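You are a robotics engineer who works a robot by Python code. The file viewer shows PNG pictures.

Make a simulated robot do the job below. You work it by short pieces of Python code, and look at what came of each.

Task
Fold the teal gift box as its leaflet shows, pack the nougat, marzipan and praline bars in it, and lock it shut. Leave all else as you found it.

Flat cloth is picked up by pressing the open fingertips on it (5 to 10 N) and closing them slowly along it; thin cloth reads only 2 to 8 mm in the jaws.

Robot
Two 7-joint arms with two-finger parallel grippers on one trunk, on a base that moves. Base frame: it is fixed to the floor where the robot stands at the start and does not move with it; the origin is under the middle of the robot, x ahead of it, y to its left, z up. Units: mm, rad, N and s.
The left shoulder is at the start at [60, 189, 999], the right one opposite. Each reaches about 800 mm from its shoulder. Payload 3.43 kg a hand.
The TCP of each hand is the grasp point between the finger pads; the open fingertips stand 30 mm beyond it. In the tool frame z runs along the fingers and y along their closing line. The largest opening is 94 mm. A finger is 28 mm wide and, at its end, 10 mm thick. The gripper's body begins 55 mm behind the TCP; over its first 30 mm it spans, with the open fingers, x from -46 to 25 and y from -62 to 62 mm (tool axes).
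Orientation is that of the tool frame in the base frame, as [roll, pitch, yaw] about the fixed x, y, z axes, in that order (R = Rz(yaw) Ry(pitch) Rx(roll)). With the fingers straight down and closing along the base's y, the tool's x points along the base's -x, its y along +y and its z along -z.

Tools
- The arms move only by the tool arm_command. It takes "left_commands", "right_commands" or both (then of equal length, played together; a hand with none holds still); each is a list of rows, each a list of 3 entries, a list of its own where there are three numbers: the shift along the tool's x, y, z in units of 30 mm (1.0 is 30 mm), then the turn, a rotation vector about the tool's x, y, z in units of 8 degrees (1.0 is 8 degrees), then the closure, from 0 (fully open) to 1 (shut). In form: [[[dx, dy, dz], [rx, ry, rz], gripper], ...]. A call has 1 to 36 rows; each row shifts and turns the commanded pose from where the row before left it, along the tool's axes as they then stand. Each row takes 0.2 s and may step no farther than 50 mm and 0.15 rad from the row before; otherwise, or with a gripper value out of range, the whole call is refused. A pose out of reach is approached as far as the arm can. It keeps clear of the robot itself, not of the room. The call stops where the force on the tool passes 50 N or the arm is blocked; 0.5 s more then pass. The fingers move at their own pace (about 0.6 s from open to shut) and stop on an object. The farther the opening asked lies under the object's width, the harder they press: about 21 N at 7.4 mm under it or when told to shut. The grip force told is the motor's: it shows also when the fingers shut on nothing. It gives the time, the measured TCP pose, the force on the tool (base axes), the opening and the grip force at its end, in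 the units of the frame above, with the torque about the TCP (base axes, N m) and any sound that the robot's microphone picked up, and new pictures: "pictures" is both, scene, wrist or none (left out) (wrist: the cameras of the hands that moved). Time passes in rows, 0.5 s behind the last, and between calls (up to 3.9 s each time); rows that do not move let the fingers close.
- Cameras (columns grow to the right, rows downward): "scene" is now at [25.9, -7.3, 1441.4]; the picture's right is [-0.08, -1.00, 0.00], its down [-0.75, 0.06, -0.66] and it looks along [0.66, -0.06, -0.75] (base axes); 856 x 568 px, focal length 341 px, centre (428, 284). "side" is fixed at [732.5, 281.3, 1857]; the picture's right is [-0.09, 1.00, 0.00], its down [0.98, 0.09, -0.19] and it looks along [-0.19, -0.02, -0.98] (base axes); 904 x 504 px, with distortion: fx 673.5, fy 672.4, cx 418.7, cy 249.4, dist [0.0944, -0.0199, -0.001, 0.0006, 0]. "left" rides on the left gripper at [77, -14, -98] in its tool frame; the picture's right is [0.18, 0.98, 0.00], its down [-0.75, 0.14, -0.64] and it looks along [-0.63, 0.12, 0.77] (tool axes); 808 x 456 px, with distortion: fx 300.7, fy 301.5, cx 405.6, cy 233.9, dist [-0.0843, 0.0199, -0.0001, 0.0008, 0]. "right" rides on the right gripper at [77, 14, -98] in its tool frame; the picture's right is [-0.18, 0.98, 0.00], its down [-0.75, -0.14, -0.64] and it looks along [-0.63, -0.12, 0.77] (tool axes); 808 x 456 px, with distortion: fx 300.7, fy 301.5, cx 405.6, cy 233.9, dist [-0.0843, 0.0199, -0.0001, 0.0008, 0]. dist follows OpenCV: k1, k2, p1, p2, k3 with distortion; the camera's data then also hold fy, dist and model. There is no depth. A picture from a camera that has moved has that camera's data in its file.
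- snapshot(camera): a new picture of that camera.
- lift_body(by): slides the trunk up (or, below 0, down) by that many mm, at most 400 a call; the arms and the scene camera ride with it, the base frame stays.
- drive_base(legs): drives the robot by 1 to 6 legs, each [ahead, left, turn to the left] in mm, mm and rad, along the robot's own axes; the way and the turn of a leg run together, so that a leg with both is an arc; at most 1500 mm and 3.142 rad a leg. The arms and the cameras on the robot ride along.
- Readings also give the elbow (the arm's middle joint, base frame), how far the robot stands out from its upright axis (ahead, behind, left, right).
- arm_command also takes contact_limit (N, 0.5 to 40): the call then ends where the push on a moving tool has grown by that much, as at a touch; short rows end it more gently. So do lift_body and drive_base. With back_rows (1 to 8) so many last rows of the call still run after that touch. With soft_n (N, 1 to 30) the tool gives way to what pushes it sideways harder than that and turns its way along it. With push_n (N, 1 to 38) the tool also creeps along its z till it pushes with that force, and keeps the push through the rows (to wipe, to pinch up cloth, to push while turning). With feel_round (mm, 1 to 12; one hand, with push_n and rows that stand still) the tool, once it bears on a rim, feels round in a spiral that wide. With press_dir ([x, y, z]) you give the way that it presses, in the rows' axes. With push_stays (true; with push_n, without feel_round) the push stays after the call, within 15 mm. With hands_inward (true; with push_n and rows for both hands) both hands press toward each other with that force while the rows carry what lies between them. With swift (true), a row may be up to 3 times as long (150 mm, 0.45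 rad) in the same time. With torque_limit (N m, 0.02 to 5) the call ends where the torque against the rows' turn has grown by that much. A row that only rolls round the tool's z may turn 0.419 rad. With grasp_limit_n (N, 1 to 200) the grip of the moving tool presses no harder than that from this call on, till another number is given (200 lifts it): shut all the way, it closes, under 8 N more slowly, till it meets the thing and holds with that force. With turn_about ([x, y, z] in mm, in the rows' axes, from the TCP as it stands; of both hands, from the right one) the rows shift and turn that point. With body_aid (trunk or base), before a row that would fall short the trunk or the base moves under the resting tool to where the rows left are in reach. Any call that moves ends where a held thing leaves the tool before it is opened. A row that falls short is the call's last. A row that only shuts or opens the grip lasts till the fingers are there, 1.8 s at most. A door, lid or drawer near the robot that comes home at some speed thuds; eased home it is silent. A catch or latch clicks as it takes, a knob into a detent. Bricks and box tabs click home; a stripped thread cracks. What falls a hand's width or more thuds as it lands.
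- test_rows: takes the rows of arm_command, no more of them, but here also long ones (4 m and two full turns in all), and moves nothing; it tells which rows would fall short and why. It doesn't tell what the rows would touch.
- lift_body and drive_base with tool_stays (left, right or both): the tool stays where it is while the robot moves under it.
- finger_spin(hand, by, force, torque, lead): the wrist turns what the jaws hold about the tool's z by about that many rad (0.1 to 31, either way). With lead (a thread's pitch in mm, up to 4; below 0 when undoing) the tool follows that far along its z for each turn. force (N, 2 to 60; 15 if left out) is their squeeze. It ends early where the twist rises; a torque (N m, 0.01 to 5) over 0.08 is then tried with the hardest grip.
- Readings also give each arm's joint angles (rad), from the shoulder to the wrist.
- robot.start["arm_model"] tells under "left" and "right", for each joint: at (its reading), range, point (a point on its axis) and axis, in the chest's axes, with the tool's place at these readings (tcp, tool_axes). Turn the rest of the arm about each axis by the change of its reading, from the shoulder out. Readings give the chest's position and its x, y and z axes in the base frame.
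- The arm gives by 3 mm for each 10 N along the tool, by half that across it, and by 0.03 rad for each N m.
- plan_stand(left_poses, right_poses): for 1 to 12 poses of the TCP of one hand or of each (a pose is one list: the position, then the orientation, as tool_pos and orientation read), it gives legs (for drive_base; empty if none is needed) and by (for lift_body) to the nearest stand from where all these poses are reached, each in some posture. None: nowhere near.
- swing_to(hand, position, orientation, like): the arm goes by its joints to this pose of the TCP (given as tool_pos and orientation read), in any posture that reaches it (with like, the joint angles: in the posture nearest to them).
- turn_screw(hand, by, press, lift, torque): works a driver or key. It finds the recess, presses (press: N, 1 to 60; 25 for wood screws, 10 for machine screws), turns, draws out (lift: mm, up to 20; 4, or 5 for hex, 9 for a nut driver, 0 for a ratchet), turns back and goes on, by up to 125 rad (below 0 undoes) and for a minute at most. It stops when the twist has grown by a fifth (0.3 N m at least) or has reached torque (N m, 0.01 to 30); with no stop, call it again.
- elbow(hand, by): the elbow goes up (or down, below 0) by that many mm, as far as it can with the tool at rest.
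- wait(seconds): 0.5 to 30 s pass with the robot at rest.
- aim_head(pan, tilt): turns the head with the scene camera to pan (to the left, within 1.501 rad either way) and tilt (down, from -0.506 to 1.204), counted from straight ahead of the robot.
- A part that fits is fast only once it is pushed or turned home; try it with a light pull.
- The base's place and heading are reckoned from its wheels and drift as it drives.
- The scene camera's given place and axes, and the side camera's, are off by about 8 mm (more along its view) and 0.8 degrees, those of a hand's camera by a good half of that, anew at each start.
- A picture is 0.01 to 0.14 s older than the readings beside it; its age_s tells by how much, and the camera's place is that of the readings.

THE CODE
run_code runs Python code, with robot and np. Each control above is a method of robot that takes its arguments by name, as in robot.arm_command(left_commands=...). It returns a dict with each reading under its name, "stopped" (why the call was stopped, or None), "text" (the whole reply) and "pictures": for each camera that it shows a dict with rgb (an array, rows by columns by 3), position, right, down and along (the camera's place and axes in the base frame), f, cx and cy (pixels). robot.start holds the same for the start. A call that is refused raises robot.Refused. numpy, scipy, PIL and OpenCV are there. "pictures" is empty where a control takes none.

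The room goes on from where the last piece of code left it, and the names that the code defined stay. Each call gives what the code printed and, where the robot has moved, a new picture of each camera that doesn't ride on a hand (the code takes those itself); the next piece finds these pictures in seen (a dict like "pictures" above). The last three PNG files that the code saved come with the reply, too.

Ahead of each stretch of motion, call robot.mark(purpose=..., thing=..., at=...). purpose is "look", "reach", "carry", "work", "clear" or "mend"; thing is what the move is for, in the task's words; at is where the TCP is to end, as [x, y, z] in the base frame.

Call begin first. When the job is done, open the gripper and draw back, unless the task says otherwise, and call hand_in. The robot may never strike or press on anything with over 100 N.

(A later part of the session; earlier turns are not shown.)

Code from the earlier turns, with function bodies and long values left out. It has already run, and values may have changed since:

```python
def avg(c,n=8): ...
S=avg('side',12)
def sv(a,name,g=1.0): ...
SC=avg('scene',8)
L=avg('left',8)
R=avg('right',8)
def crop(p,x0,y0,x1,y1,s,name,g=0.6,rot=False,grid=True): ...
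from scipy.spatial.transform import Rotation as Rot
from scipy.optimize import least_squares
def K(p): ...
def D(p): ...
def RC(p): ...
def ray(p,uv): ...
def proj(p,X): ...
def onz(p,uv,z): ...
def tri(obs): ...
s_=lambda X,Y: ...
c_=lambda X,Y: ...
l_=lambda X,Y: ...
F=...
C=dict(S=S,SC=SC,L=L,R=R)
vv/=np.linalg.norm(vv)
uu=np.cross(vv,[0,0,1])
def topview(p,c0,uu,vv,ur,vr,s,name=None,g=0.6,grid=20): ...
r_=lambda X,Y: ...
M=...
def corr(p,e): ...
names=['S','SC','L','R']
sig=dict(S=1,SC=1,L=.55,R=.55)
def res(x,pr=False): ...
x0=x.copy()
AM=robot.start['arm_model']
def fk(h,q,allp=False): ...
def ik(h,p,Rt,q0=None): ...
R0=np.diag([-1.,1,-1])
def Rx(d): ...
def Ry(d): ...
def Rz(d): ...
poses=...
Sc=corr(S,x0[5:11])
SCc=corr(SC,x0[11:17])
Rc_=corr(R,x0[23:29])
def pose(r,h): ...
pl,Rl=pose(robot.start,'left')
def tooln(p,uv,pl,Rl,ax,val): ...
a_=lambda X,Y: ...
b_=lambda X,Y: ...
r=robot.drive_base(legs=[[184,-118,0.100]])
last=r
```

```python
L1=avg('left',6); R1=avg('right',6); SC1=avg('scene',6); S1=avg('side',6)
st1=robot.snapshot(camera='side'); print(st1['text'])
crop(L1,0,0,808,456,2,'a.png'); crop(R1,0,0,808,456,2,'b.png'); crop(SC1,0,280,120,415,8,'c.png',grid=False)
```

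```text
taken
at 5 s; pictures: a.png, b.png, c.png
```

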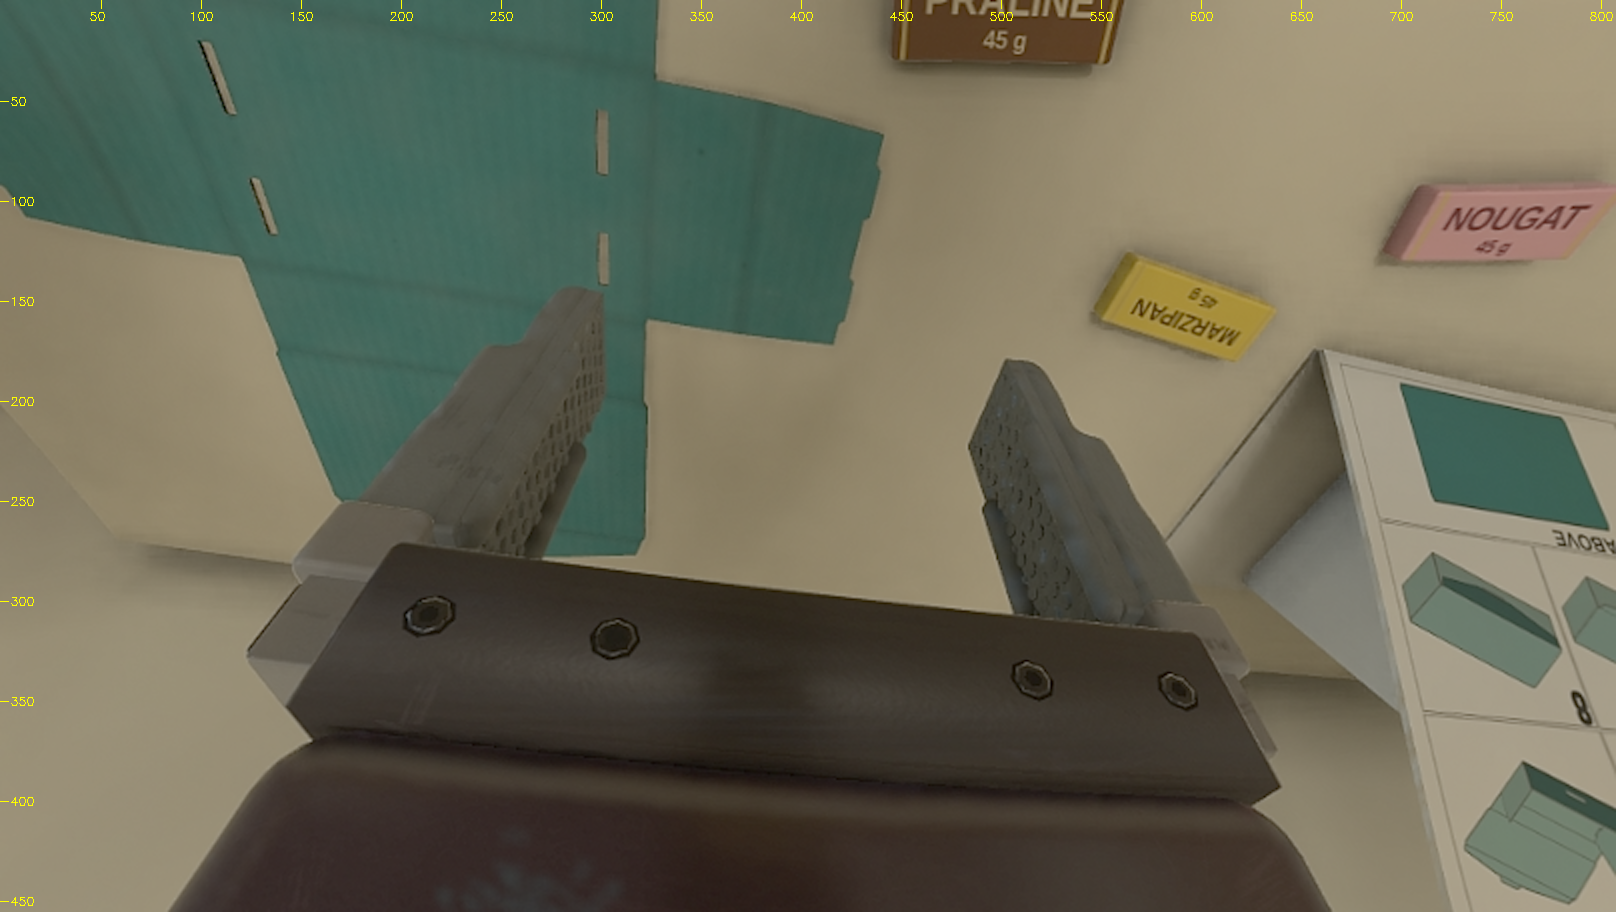

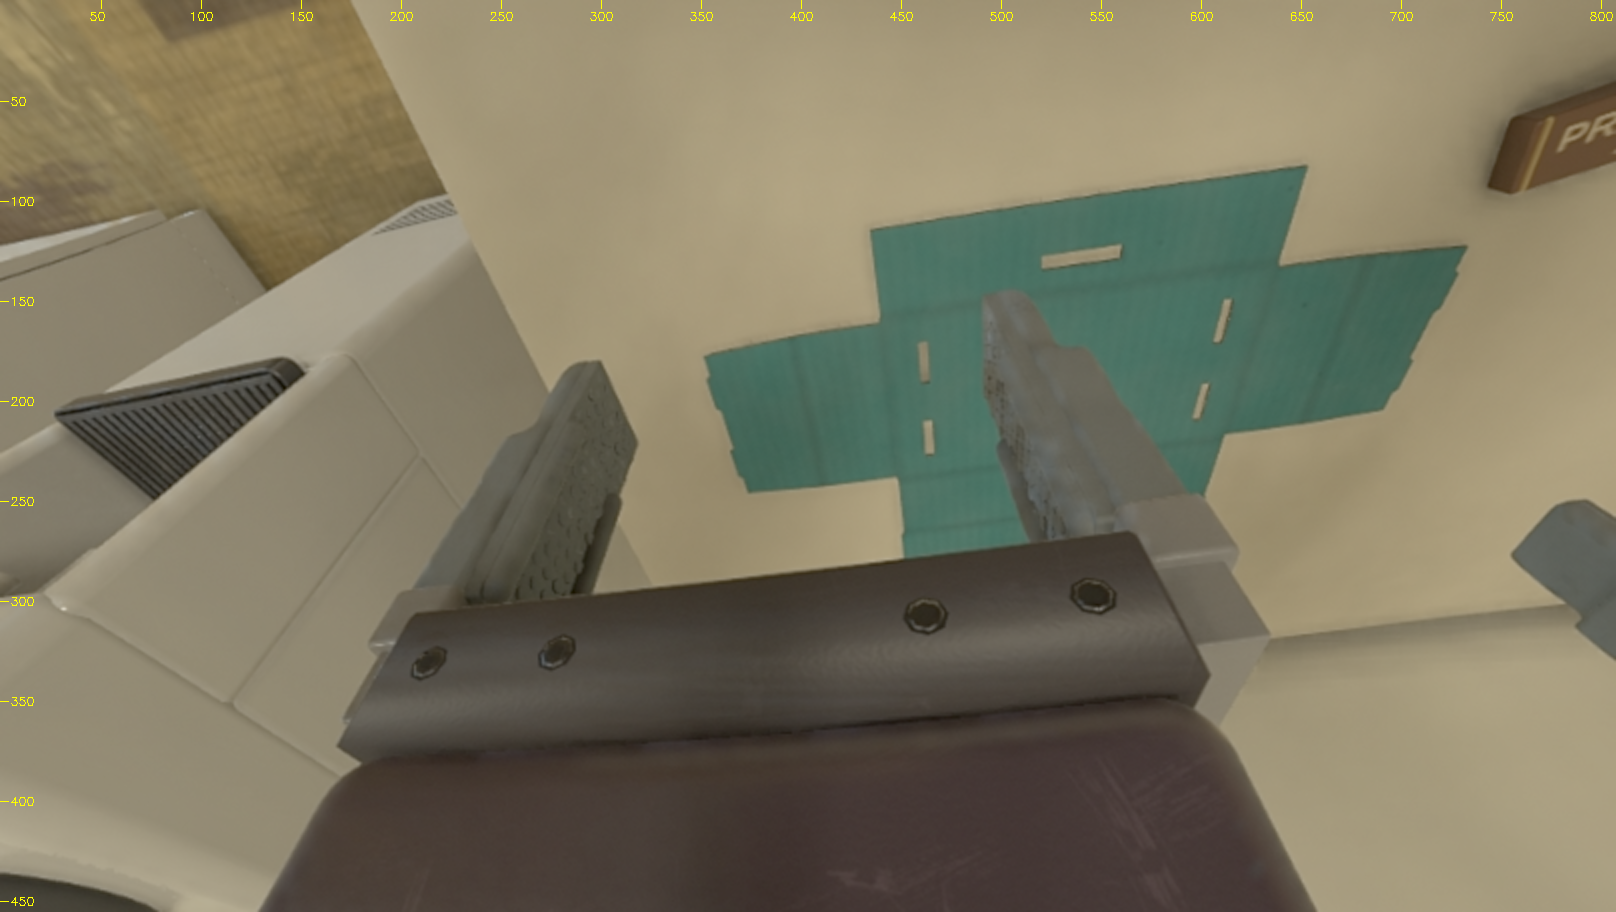

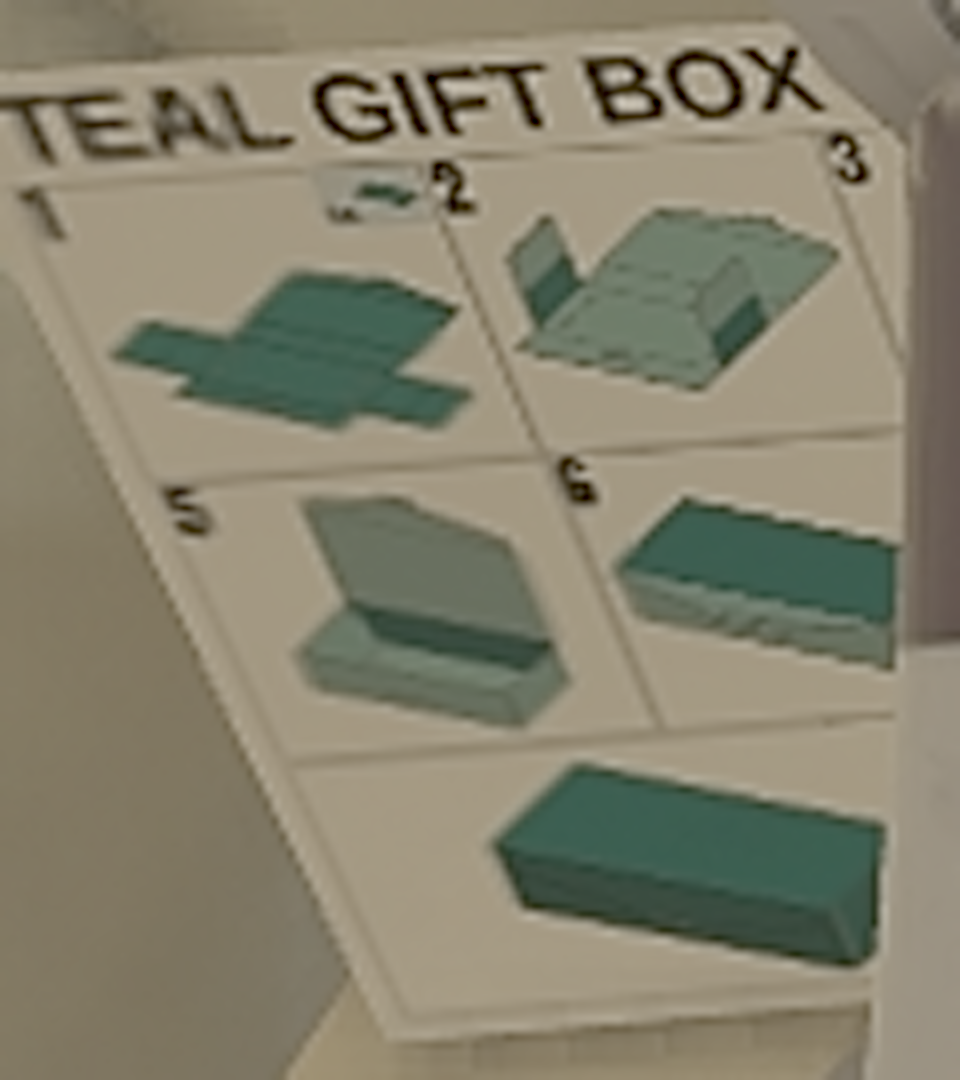

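```python
h_=lambda X,Y:((X+.5)/2-.5,(Y+.5)/2-.5)
OBS=[]
for k in F:
    for n in F[k]: OBS.append((C[n],n,0,k,F[k][n]))
for k,XY in dict(sRf=(217,77),sRb=(264,206),sLf=(602,143),sLb=(603.5,259),bLf=(656,79),bLb=(647,319),bRb=(242,257),wLf=(884,134),wLb=(834,345),wRb=(24,216)).items(): OBS.append((L1,'L',1,k,h_(*XY)))
for k,XY in dict(fslot=(1082,257),sRf=(923.5,362),sRb=(928.5,437),sLf=(1223,321),sLb=(1201,401),fR=(870,229),fL=(1308,165),bRf=(880,322),bRb=(898,477),bLf=(1279,266),bLb=(1224,434),wRf=(704,355),wRb=(748,492),wLf=(1468,245),wLb=(1383,409)).items(): OBS.append((R1,'R',1,k,h_(*XY)))
FT=[(L,'L',pose(robot.start,'left'),(1,-1),a_(1150,100)),(L,'L',pose(robot.start,'left'),(-1,-1),a_(1158,405)),(L,'L',pose(robot.start,'left'),(1,1),b_(200,86)),(L,'L',pose(robot.start,'left'),(-1,1),b_(84,350)),
(R,'R',pose(robot.start,'right'),(1,-1),h_(600,360)),(R,'R',pose(robot.start,'right'),(-1,-1),h_(639,443)),(R,'R',pose(robot.start,'right'),(1,1),h_(982,296)),(R,'R',pose(robot.start,'right'),(-1,1),h_(983,397))]
def res2(x,pr=False):
    o=[]; sc=x[4]
    for p,n,fr,k,uv in OBS:
        i=names.index(n); q=corr(p,x[5+6*i:11+6*i]); c=x[:3].copy(); th=x[3]
        if fr==0: c[:2]+=x[29:31]; th=th+x[31]
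        u=np.array([np.cos(th),np.sin(th),0]); v=np.array([-u[1],u[0],0])
        d=proj(q,c+sc*(M[k][0]*u+M[k][1]*v))[0]-uv; o+=list(d/0.5)
        if pr and np.abs(d).max()>0.8: print(n,fr,k,d)
    for p,n,(pt,Rt),(sx,sy),uv in FT:
        i=names.index(n); q=corr(p,x[5+6*i:11+6*i])
        d=proj(q,pt+Rt@[sx*(14+x[32]),sy*(47+x[33]),30+x[34]])[0]-uv; o+=list(d/0.7)
        if pr: print(n,sx,sy,d)
    for i,n in enumerate(names):
        e=x[5+6*i:11+6*i]; o+=list(e[:3]/(np.array([5,5,8])*sig[n]))+list(e[3:]/(0.008*sig[n]))
    o+=list(x[29:32]/[5,5,.01])+list(x[32:35]/[.5,1,1])
    if ZTOUCH: o.append((x[2]-ZTOUCH)/0.5)
    return np.array(o)
ZTOUCH=None
def calib(xi):
    global X1,CE,BC,BTH,RB,SCALE
    sol=least_squares(res2,xi,x_scale='jac'); x=sol.x; X1=x
    print(x[:3],np.degrees(x[3]),round(x[4],4),'drift',x[29:31],np.degrees(x[31]),'tip',x[32:35]); res2(x,True)
    CE={n:x[5+6*i:11+6*i] for i,n in enumerate(names)}
    for n in names: print(n,CE[n][:3],np.degrees(CE[n][3:]))
    print(np.sqrt(np.diag(np.linalg.inv(sol.jac.T@sol.jac)))[:5])
    BC=x[:3].copy(); BTH=np.degrees(x[3]); RB=Rz(BTH); SCALE=x[4]
calib(np.r_[x0,np.zeros(6)])
```

```text
[628.26 -88.84 782.49] 5.879298301675442 0.9917 drift [-2.16 -0.27] -0.0708432927093023 tip [-0.17  0.52 -0.17]
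R 1 bLf [-0.87  0.02]
L 1 -1 [ 0.08 -0.97]
L -1 -1 [ 0.3  -0.38]
L 1 1 [-0.15  0.25]
L -1 1 [-0.31  0.79]
R 1 -1 [0.12 0.08]
R -1 -1 [-0.06  0.9 ]
R 1 1 [0.23 0.55]
R -1 1 [-0.07 -1.09]
S [1.02 0.17 6.57] [ 0.15  0.12 -0.14]
SC [ 4.22 -5.83 21.7 ] [0.25 0.47 0.53]
L [-0.33 -1.68  1.08] [-0.06  0.05  0.16]
R [ 4.14  0.13 -5.36] [-0.43  0.14 -0.45]
[1.27 0.27 2.19 0.   0.  ]
at 5 s; pictures: none, as the robot has not moved
```

```python
from scipy.spatial.transform import Slerp
from scipy.interpolate import PchipInterpolator
O=np.array([BC[0],BC[1],781.0]); RO=RB.copy()   # work frame: u ahead, v left, z above table
def W(p): return O+RO@np.array(p,float)
def Bx(X): return (np.array(X,float)-O)@RO
GR={'left':0.,'right':0.}
CMD={h:pose(last,h) for h in GR}
def tipof(p,Rm): return Bx(p+30*Rm[:,2]),RO.T@Rm
def tcp(t,Rb): Rm=RO@Rb; return W(t)-30*Rm[:,2],Rm
def g_(w): return float(np.clip(1-w/94.,0,1))
def torows(h,path):
    p,Rm=CMD[h]; rows=[]
    for t,Rb,g in path:
        p2,R2=tcp(t,Rb)
        rows.append([(Rm.T@(p2-p)/30).tolist(),(np.degrees(Rot.from_matrix(Rm.T@R2).as_rotvec())/8).tolist(),float(g)]); p,Rm=p2,R2
    return rows,(p,Rm)
def spline(h,wps,n,g=None,ease=True):
    t0,Rb0=tipof(*CMD[h]); pts=np.array([t0]+[w[0] for w in wps],float); Rs=Rot.from_matrix([Rb0]+[w[1] for w in wps])
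    d=np.r_[0,np.cumsum(np.maximum(np.linalg.norm(np.diff(pts,axis=0),axis=1),300*(Rs[:-1].inv()*Rs[1:]).magnitude())+1e-3)]; d/=d[-1]
    s=np.arange(1,n+1)/n
    if ease: s=0.5*s+0.5*(3*s*s-2*s**3)
    s=np.clip(s,0,1); Pp=PchipInterpolator(d,pts)(s); Rr=Slerp(d,Rs)(s).as_matrix()
    g=GR[h] if g is None else g
    return [(Pp[i],Rr[i],g(s[i]) if callable(g) else g) for i in range(n)]
def show(r,hs=('left','right')):
    print('t',r['time'],'stopped:',r['stopped'])
    for h in hs:
        t,Rb=tipof(*pose(r,h)); tc,Rc=tipof(*CMD[h])
        print(h,'tip',t,'cmd',tc,'rpy',Rot.from_matrix(Rb@R0.T).as_euler('xyz',degrees=True),'F',np.array(r[h+'_force'])@RO,'T',np.array(r[h+'_wrist_torque'])@RO,'w',r[h+'_gripper_width'],r[h+'_grasp_force'])
    keys=('time','left_','right_','trunk tr','robot x','stands out','chest ','head pan')
    for l in r['text'].split('\n'):
        if not l.startswith(keys) or 'mean' in l: print('  |',l)
def go(left=None,right=None,test=False,**kw):
    global last
    a={};ends={}
    for h,pth in (('left',left),('right',right)):
        if pth is not None: a[h+'_commands'],ends[h]=torows(h,pth)
    if test: print(robot.test_rows(**a)['text']); return
    r=robot.arm_command(**a,**kw); last=r
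    for h,pth in (('left',left),('right',right)):
        if pth is not None:
            GR[h]=pth[-1][2]; CMD[h]=pose(r,h) if (r['stopped'] or 'push_n' in kw or 'soft_n' in kw) else ends[h]
    show(r); return r
def mark(purpose,thing,t,Rb=R0): robot.mark(purpose=purpose,thing=thing,at=[round(float(a),1) for a in tcp(t,Rb)[0]])
RhL=Rx(-30)@R0; RwR=Rx(1.5)@R0
pl_=spline('left',[([0,62,22],RhL)],9,g=1.0)
pr_=spline('right',[([0,-206+47,15],RwR)],9,g=0.0)
go(pl_,pr_,test=True)
mark('reach','teal gift box',[0,-159,15],RwR)
go(pl_,pr_)
L2=avg('left',4); R2=avg('right',4)
crop(L2,0,0,808,456,2,'a.png'); crop(R2,0,0,808,456,2,'b.png')
```

```text
every row is in reach
t 7.9 stopped: None
left tip [-2.59 63.13 23.56] cmd [-0. 62. 22.] rpy [-29.77  -0.17   0.06] F [-0.06  0.41 -0.2 ] T [ 0.01 -0.    0.01] w 0.0 17.1
right tip [  -0.58 -160.26   16.71] cmd [  -0. -159.   15.] rpy [ 1.47 -0.34 -0.17] F [-0.28  0.23 -0.2 ] T [-0.04 -0.02  0.  ] w 94.0 0.0
  | left joints allow a turn about the tool's z of: [2.443, -4.189]
  | right joints allow a turn about the tool's z of: [3.142, -2.793]
at 8 s; pictures: scene, side, a.png, b.png
```

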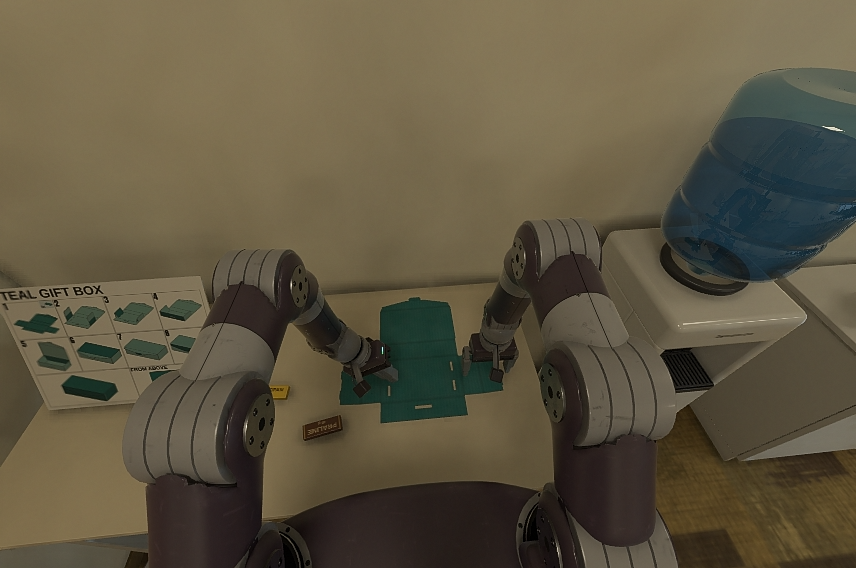

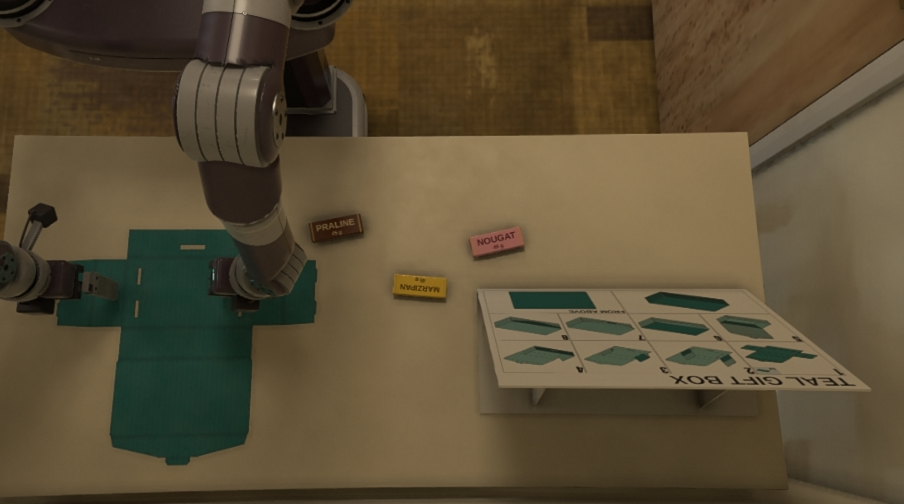

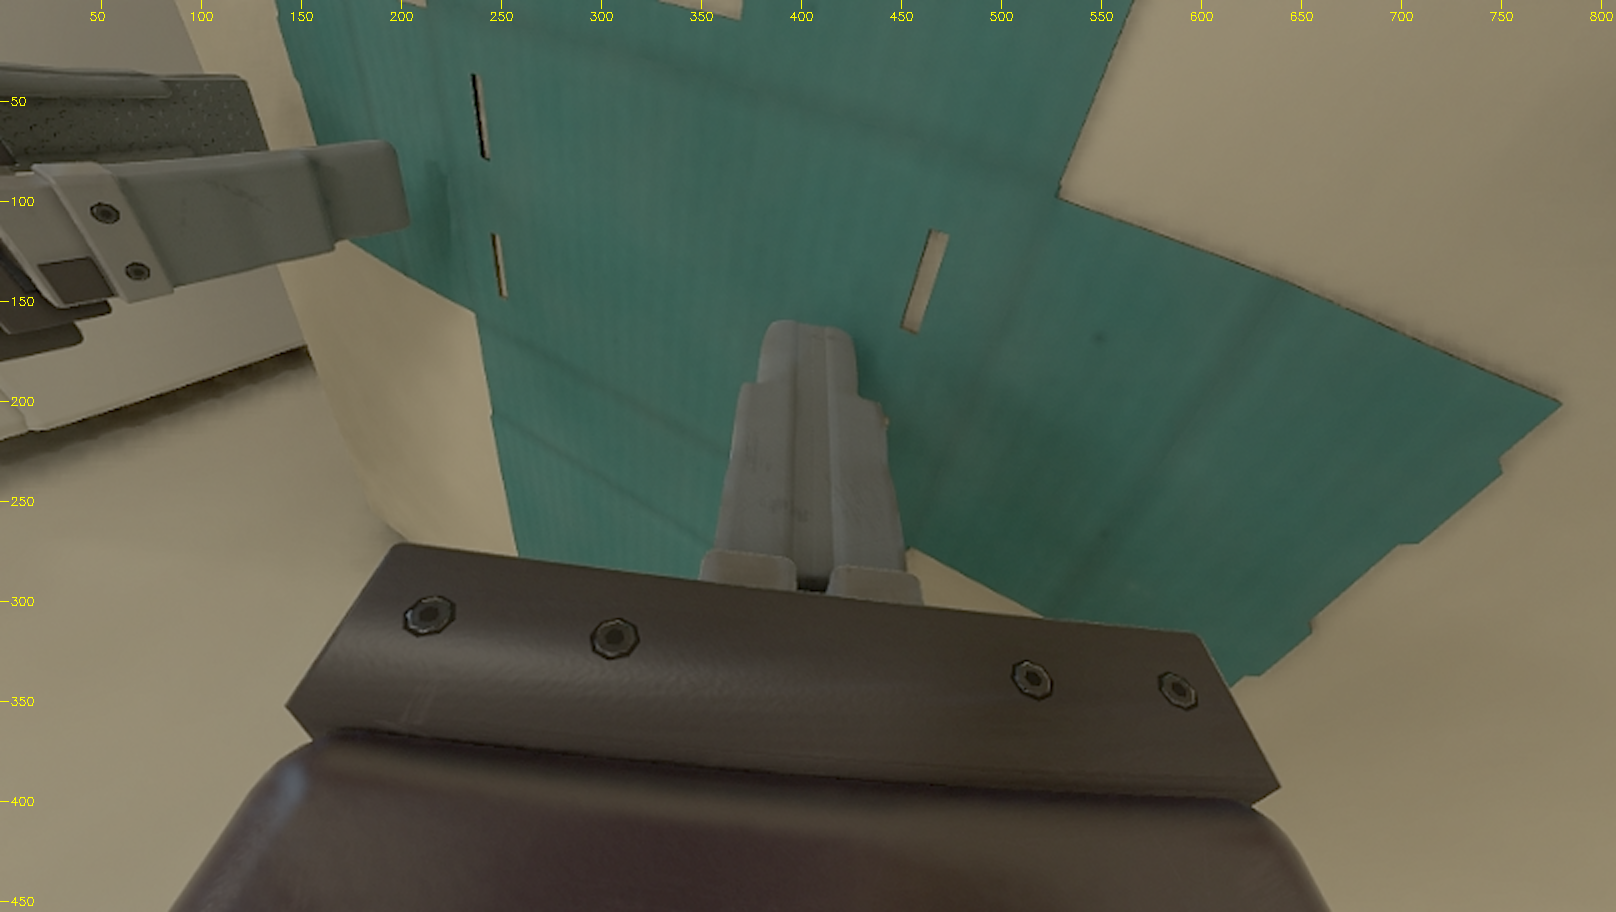

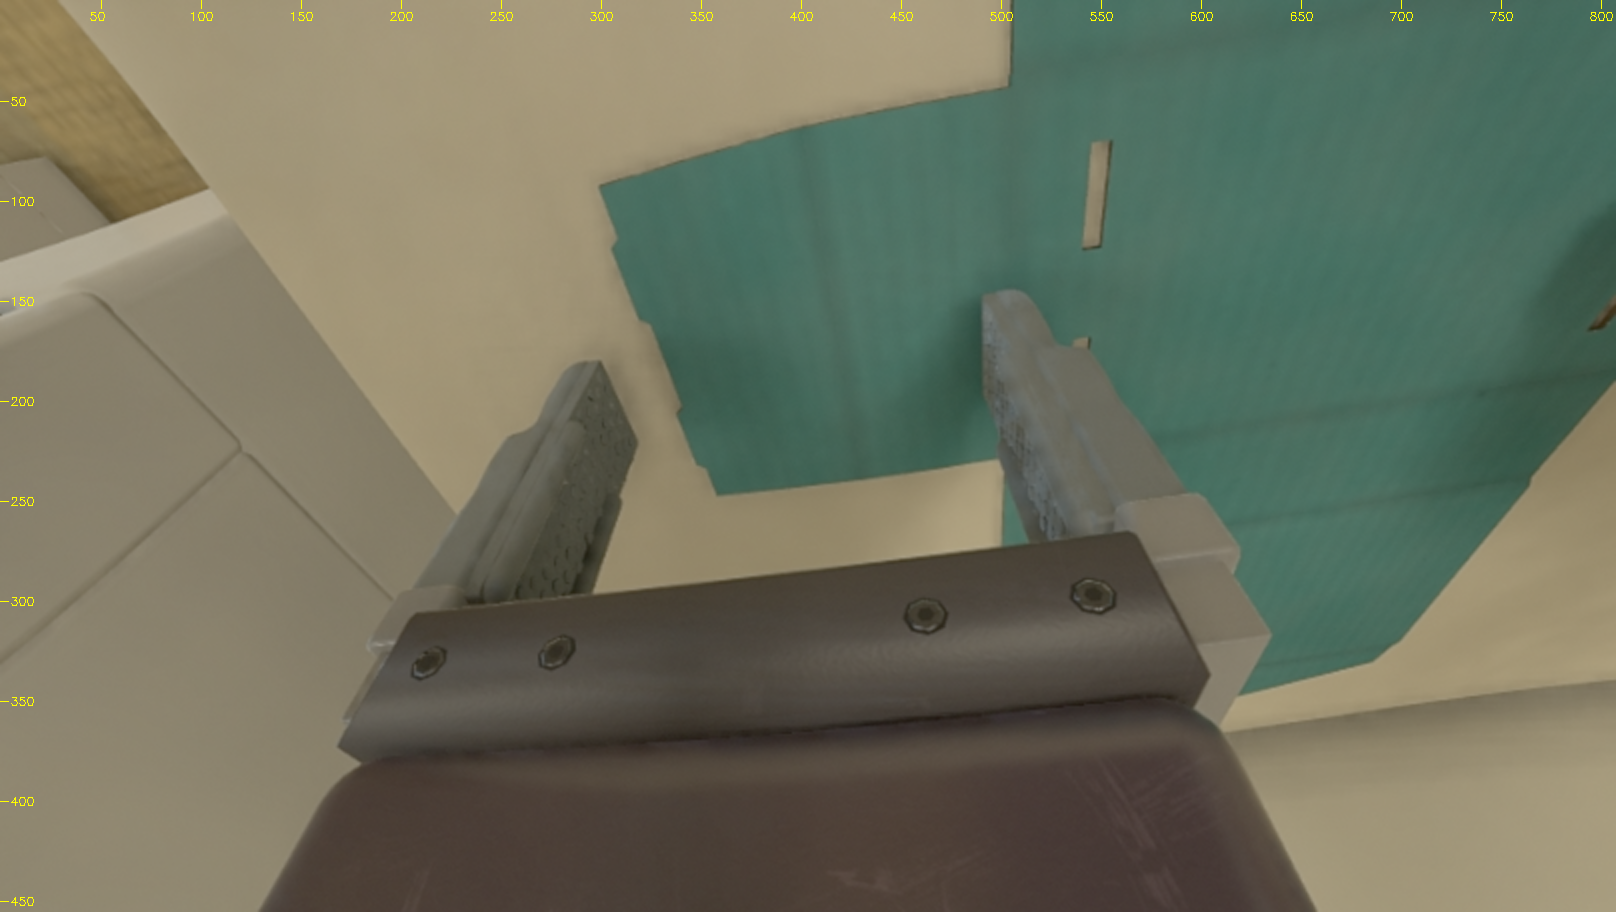

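```python
for k,XY in dict(sRf=(480.5,117),sRb=(499,265),sLf=(925,281),bLf=(1058,199),bLb=(913,548),bRb=(475,313),wLf=(1562,404)).items(): OBS.append((L2,'L',1,k,h_(*XY)))
for k,XY in dict(sRf=(1098,195),bRf=(1011,88),wRf=(599,186),wRb=(717,495),flL=(1373,660),ldL=(1402,641)).items(): OBS.append((R2,'R',1,k,h_(*XY)))
calib(X1); print(Bx(BC))
crop(L2,215,20,275,160,8,'a.png',g=0.7); crop(L2,430,80,580,180,8,'b.png',g=0.7)
print(L2['rgb'][60,232:248].round())
q=corr(L2,CE['L']); X=onz(q,(238,60),781); print(proj(q,[X,X+[0,0,1]]))
```

```text
[627.14 -89.05 781.96] 5.633943919423438 0.9926 drift [-1.98 -0.88] -0.023289105237857606 tip [-0.11  0.86 -0.33]
R 0 fslot [0.58 0.81]
R 0 fR [0.48 0.99]
R 0 wLf [1.2  0.82]
R 1 fslot [-0.38 -1.04]
R 1 fL [-0.82 -0.81]
R 1 bLf [-1.28 -0.55]
R 1 wLf [-0.86 -0.15]
L 1 sRf [0.39 0.85]
L 1 sRb [0.33 1.22]
L 1 sLf [0.64 1.64]
L 1 bLf [-1.07 -0.54]
L 1 bLb [-1.33 -1.43]
R 1 sRf [-0.76  1.14]
R 1 bRf [ 1.06 -0.78]
R 1 flL [0.51 2.  ]
R 1 ldL [-1.26  1.4 ]
L 1 -1 [-0.04 -0.75]
L -1 -1 [ 0.33 -0.18]
L 1 1 [ 0.06 -0.29]
L -1 1 [0.09 0.32]
R 1 -1 [0.42 0.68]
R -1 -1 [0.26 1.41]
R 1 1 [-0.07  0.3 ]
R -1 1 [ 0.03 -1.32]
S [0.6  0.14 6.27] [0.13 0.13 0.06]
SC [ 3.74 -5.17 20.67] [0.23 0.56 0.68]
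L [-0.48 -1.11  0.16] [0.04 0.05 0.4 ]
R [ 4.71  1.54 -6.58] [ 0.01 -0.09 -0.26]
[0.62 0.17 0.44 0.   0.  ]
[-1.13 -0.1   0.96]
[[26. 52. 43.]
 [25. 52. 43.]
 [26. 54. 44.]
 [26. 53. 44.]
 [28. 51. 42.]
 [41. 58. 50.]
 [24. 30. 24.]
 [ 2.  0.  0.]
 [34. 28. 18.]
 [82. 78. 64.]
 [66. 70. 55.]
 [38. 52. 40.]
 [27. 48. 38.]
 [28. 52. 42.]
 [27. 52. 43.]
 [27. 52. 43.]]
[[238.    60.  ]
 [236.69  60.14]]
at 8 s; pictures: a.png, b.png
```

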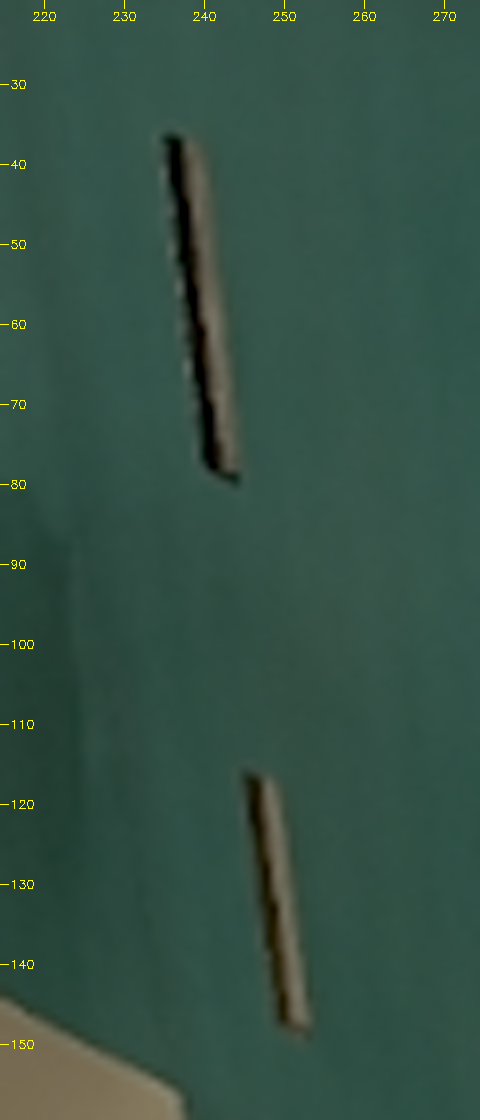

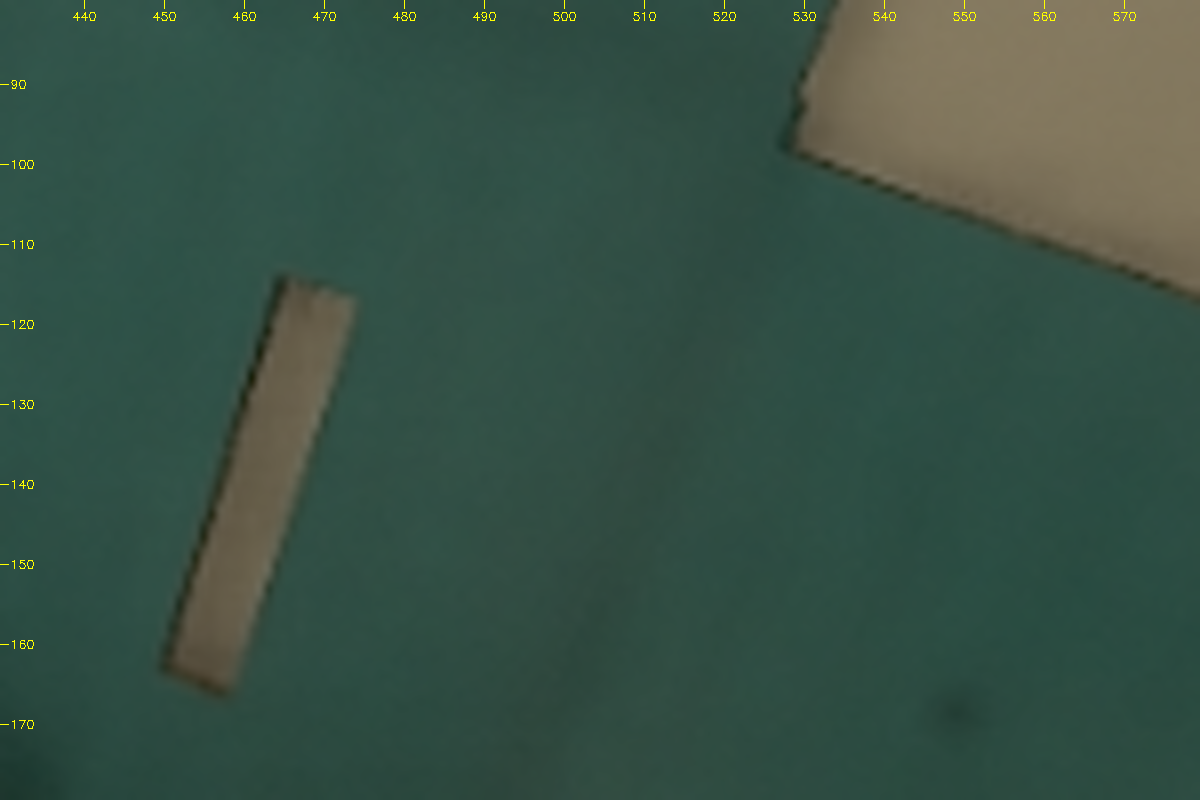

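```python
O=np.array([BC[0],BC[1],780.5]); RO=Rz(5.65)
def sync(*hs):
    for h in hs or GR: CMD[h]=pose(last,h)
sync()
def still(h,n,g=None):
    t,Rb=tipof(*CMD[h]); return [(t,Rb,GR[h] if g is None else g)]*n
def pdir(h,d): return (CMD[h][1].T@RO@np.array(d,float)).tolist()
mark('work','teal gift box',[0,62,5],RhL)
go(left=spline('left',[([0,63,10],RhL)],2),right=spline('right',[([0,-201.5+47,5],Rx(1.6)@R0)],2))
go(left=still('left',2),push_n=18,press_dir=pdir('left',[0,0,-1]),push_stays=True)
```

```text
t 8.7 stopped: None
left tip [ 1.65 62.84 10.99] cmd [ 0. 63. 10.] rpy [-30.29   0.06   0.11] F [0.51 1.06 0.5 ] T [ 0.02 -0.   -0.01] w 0.0 16.5
right tip [  -0.18 -153.73    4.71] cmd [  -0.  -154.5    5. ] rpy [1.64 0.23 0.06] F [0.55 0.45 1.  ] T [ 0.    0.   -0.01] w 94.0 0.1
  | left joints allow a turn about the tool's z of: [2.443, -4.189]
  | right joints allow a turn about the tool's z of: [3.142, -2.793]
t 9.6 stopped: None
left tip [ 0.95 62.45  4.22] cmd [ 0.95 62.45  4.22] rpy [-30.4    0.11  -0.  ] F [-4.89  0.38 14.7 ] T [-0.06  0.14 -0.05] w 0.0 15.8
right tip [  -0.24 -154.33    3.61] cmd [  -0.  -154.5    5. ] rpy [1.64 0.23 0.06] F [ 0.72  0.13 -0.3 ] T [-0.03  0.01 -0.02] w 94.0 0.0
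  | left_mean force: [-1.78, 0.14, 8.06]
  | right_mean force: [-0.34, -0.12, -0.25]
  | left joints allow a turn about the tool's z of: [2.443, -4.189]
at 10 s; pictures: scene, side
```

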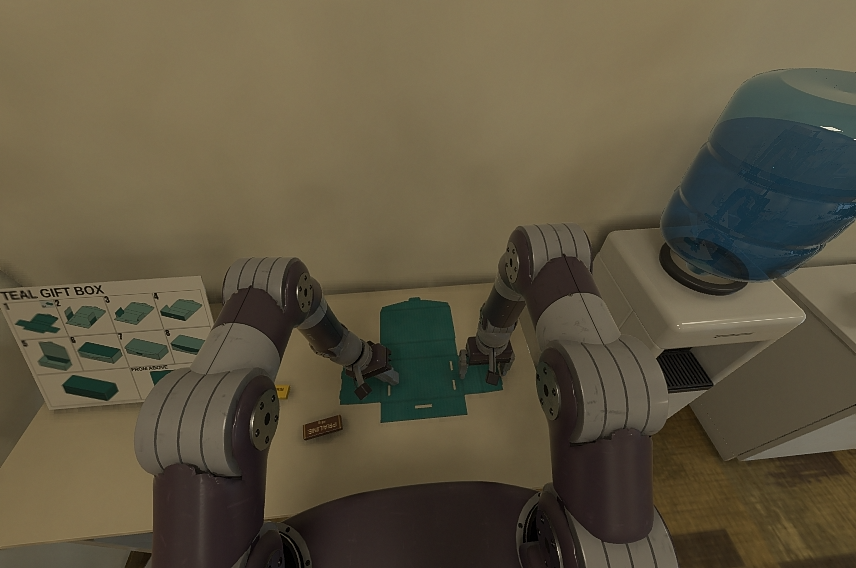

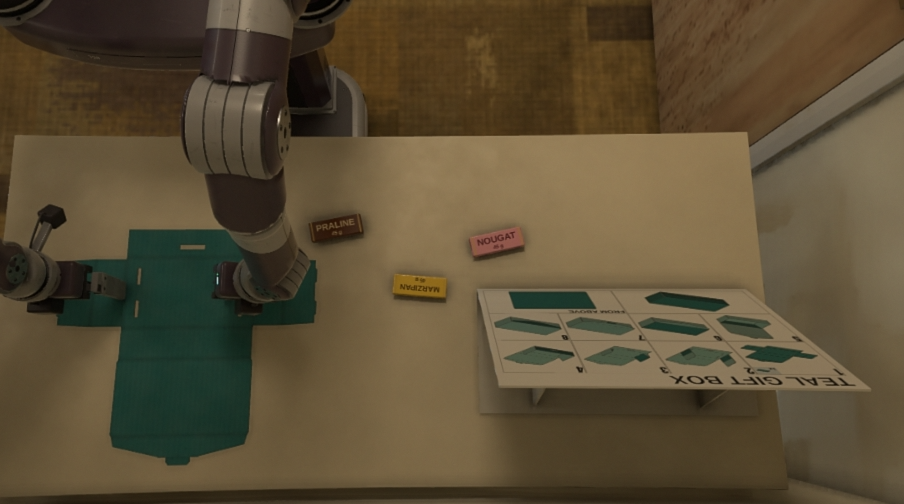

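```python
sync('right')
mark('reach','teal gift box, right side wall',[0,-154.3,0],RwR)
go(right=spline('right',[([0,-154.0,-1.5],Rx(1.6)@R0)],5,ease=False),contact_limit=2.5)
print(last['chest position'])
R3=avg('right',3); crop(R3,240,130,400,270,8,'a.png')
```

```text
t 11.3 stopped: stopped in row 5 (right hand): the force on the tool changed by as much as was asked; the commanded pose now lies on the row's line, as far along as the tool got
left tip [ 0.89 62.51  3.86] cmd [ 0.95 62.45  4.22] rpy [-30.52  -0.06  -0.17] F [-4.   -0.81 18.5 ] T [-0.12  0.1  -0.04] w 0.0 16.6
right tip [  -0.03 -152.14    1.51] cmd [  -0.03 -152.14    1.51] rpy [1.64 0.23 0.17] F [ 0.09 -0.11 -1.  ] T [-0.03  0.    0.01] w 94.0 0.0
  | right joints allow a turn about the tool's z of: [3.142, -2.793]
  | stopped in row 5 (right hand): the force on the tool changed by as much as was asked; the commanded pose now lies on the row's line, as far along as the tool got
[194.0, -104.5, 1147.4]
at 11 s; pictures: scene, side, a.png
```

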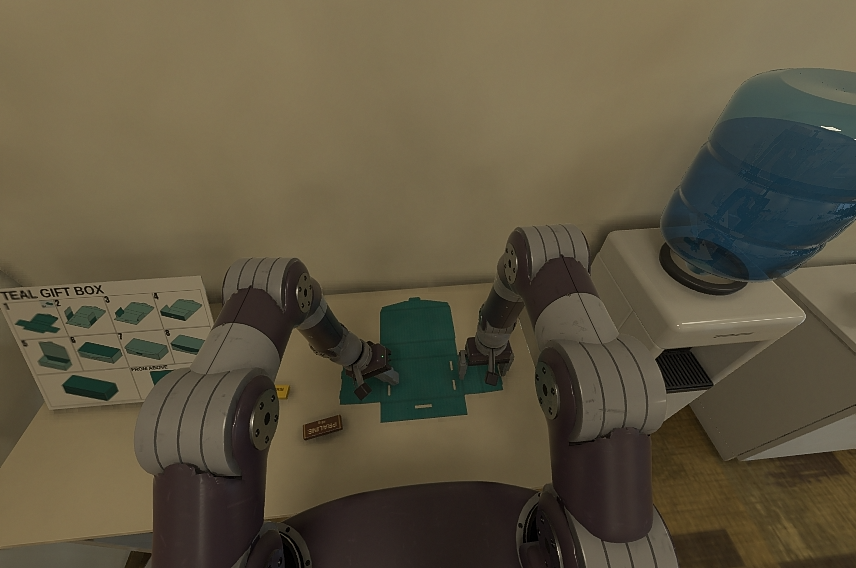

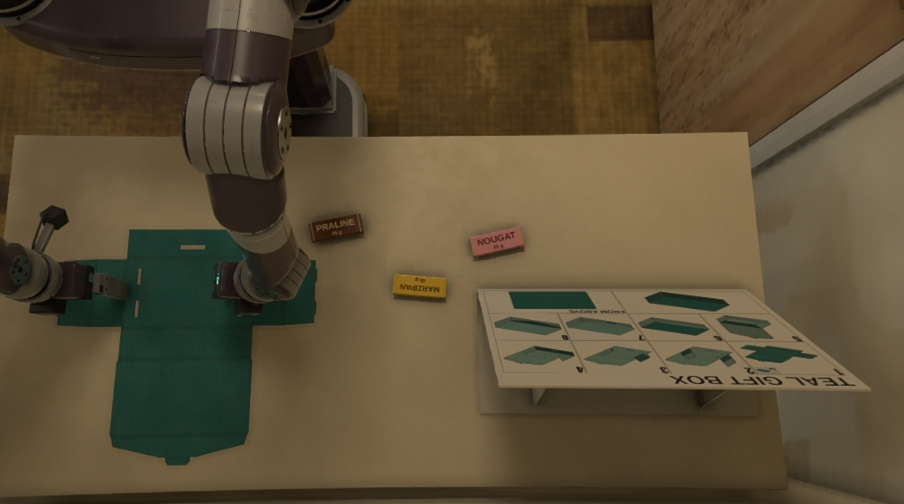

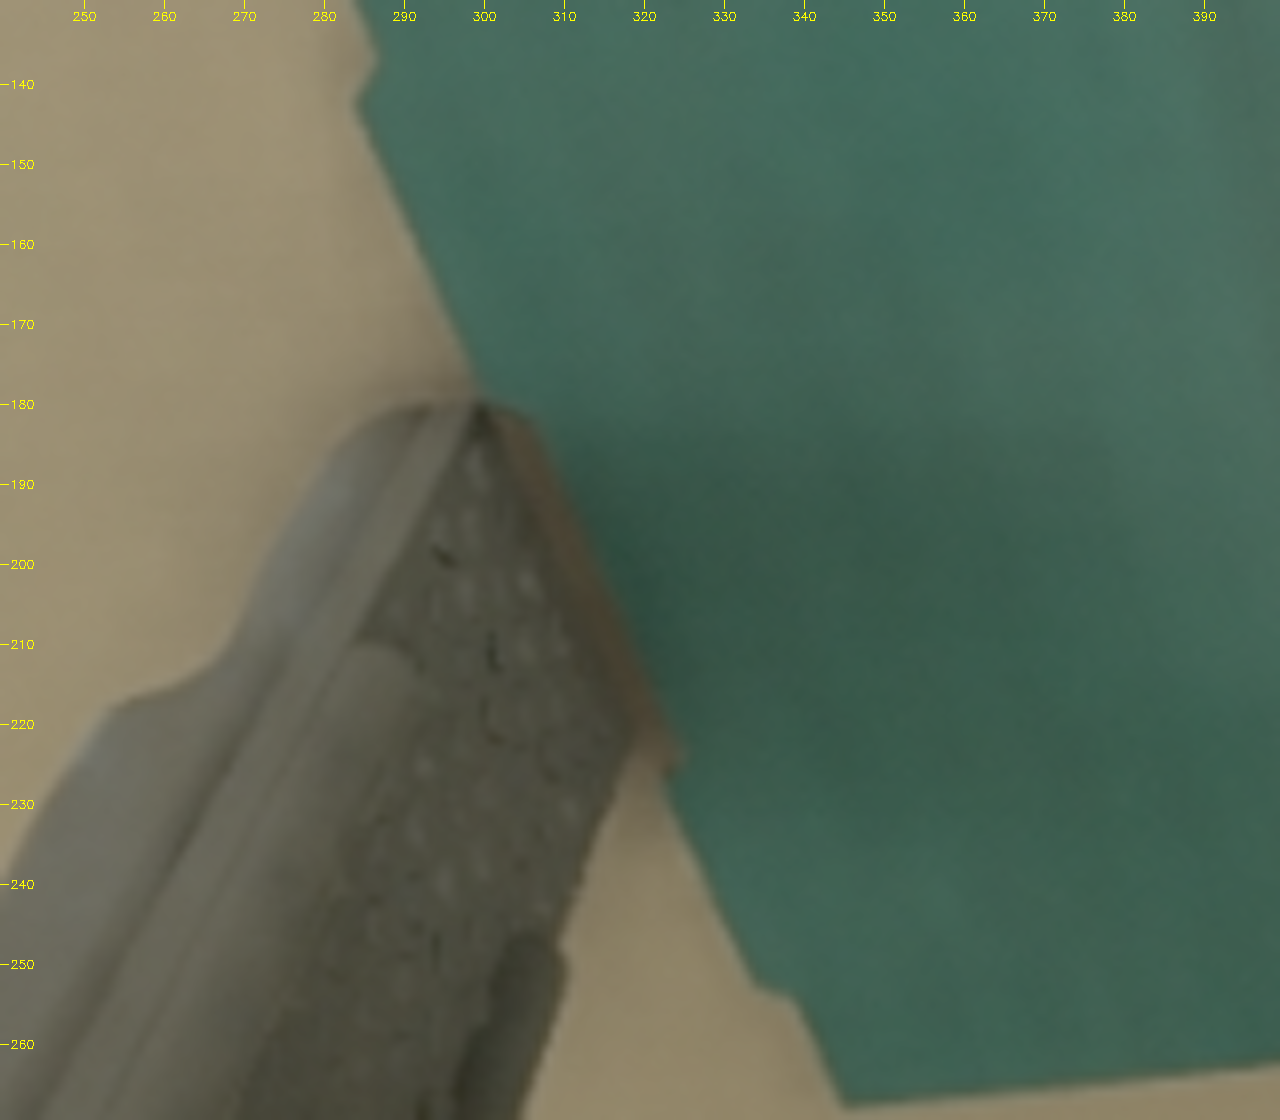

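```python
mark('work','teal gift box, right side wall',[0.7,-148,1],RwR)
t,_=tipof(*CMD['right'])
p=spline('right',[(t+[0.7,4.0,0],Rx(1.5)@R0)],4,ease=False); p+=[p[-1]]*2
go(right=p,push_n=2.5,press_dir=pdir('right',[0,0,-1]))
R3=avg('right',3); crop(R3,240,130,400,270,6,'a.png')
```

```text
t 12.6 stopped: None
left tip [ 0.96 62.55  3.82] cmd [ 0.95 62.45  4.22] rpy [-30.4   -0.06  -0.29] F [-4.39  1.34 18.7 ] T [-0.08  0.08 -0.09] w 0.0 16.4
right tip [   0.27 -149.34    1.41] cmd [   0.27 -149.34    1.41] rpy [ 1.24 -0.34  0.23] F [ 1.18 -5.34  2.2 ] T [-0.29 -0.06  0.06] w 94.0 0.0
  | left_mean force: [-2.83, 1.85, 18.68]
  | right_mean force: [1.64, -5.85, 1.95]
  | right joints allow a turn about the tool's z of: [3.142, -2.967]
at 13 s; pictures: scene, side, a.png
```

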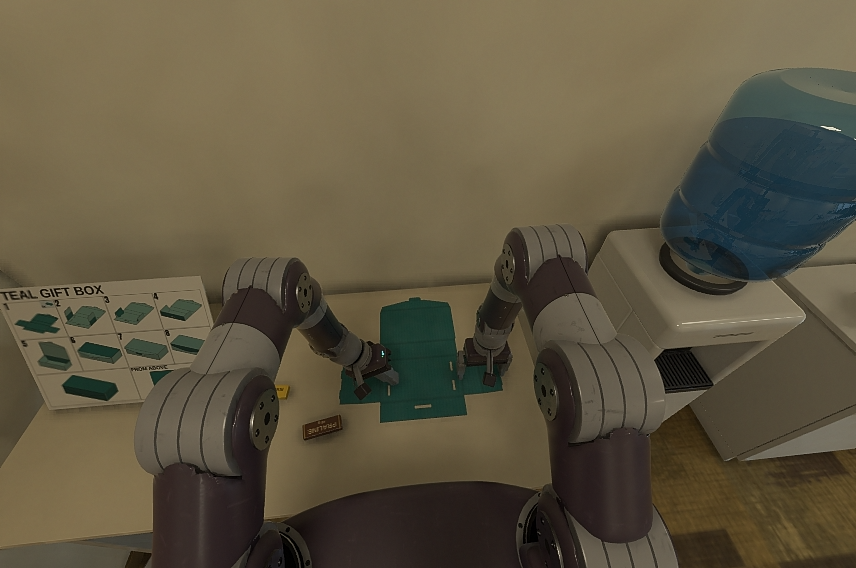

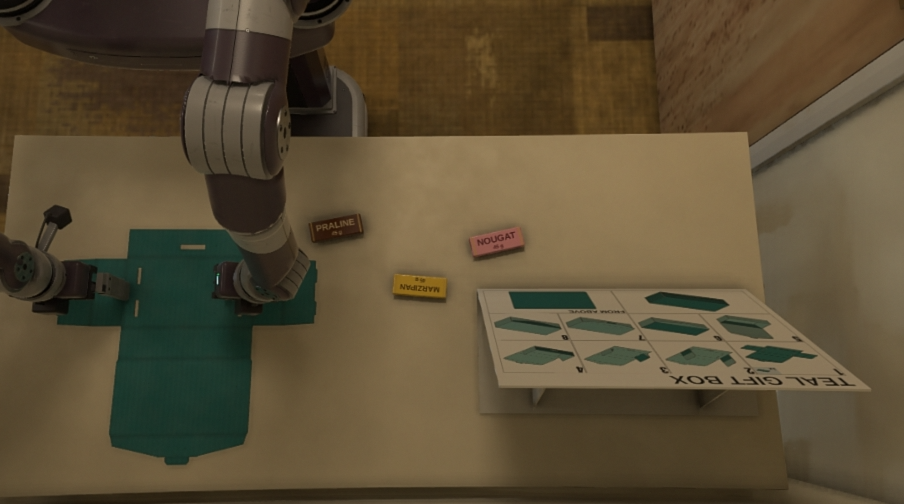

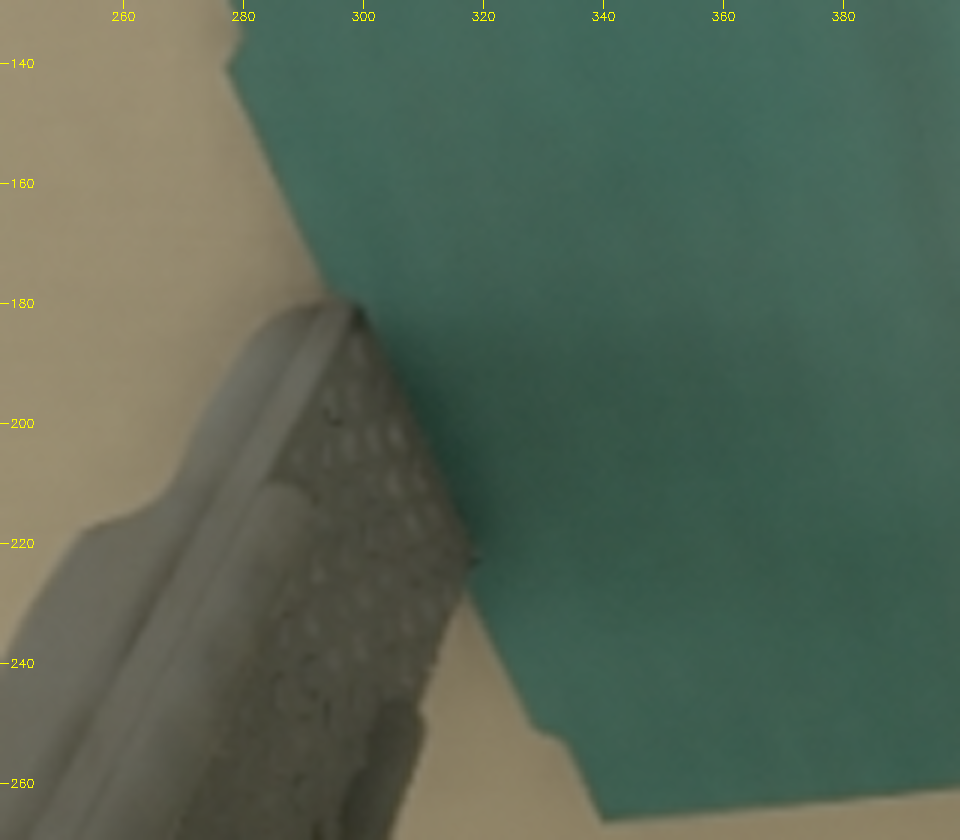

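```python
t0,Rb=tipof(*CMD['right']); tR0=t0.copy()
ph=np.radians([1.5,4,8,13,18,24,30,35])
p=[(t0+[0,48.7*(1-np.cos(a)),48.7*np.sin(a)],Rb,0.) for a in ph]
mark('work','teal gift box, right side wall',p[-1][0],Rb)
go(right=p,push_n=5.5,press_dir=pdir('right',[0,1,0]))
R3=avg('right',3); crop(R3,200,0,600,300,3,'a.png'); L3=avg('left',3); crop(L3,0,0,400,230,3,'b.png')
```

```text
t 14.7 stopped: None
left tip [ 0.99 62.65  3.89] cmd [ 0.95 62.45  4.22] rpy [-30.63   0.    -0.17] F [-3.66 -0.44 18.6 ] T [-0.11  0.11 -0.07] w 0.0 16.8
right tip [  -0.4  -143.99   27.91] cmd [  -0.4  -143.99   27.91] rpy [ 1.35 -0.17  0.06] F [-0.55  0.56  0.4 ] T [-0.01  0.01 -0.03] w 94.0 0.1
  | right joints allow a turn about the tool's z of: [2.967, -2.967]
at 15 s; pictures: scene, side, a.png, b.png
```

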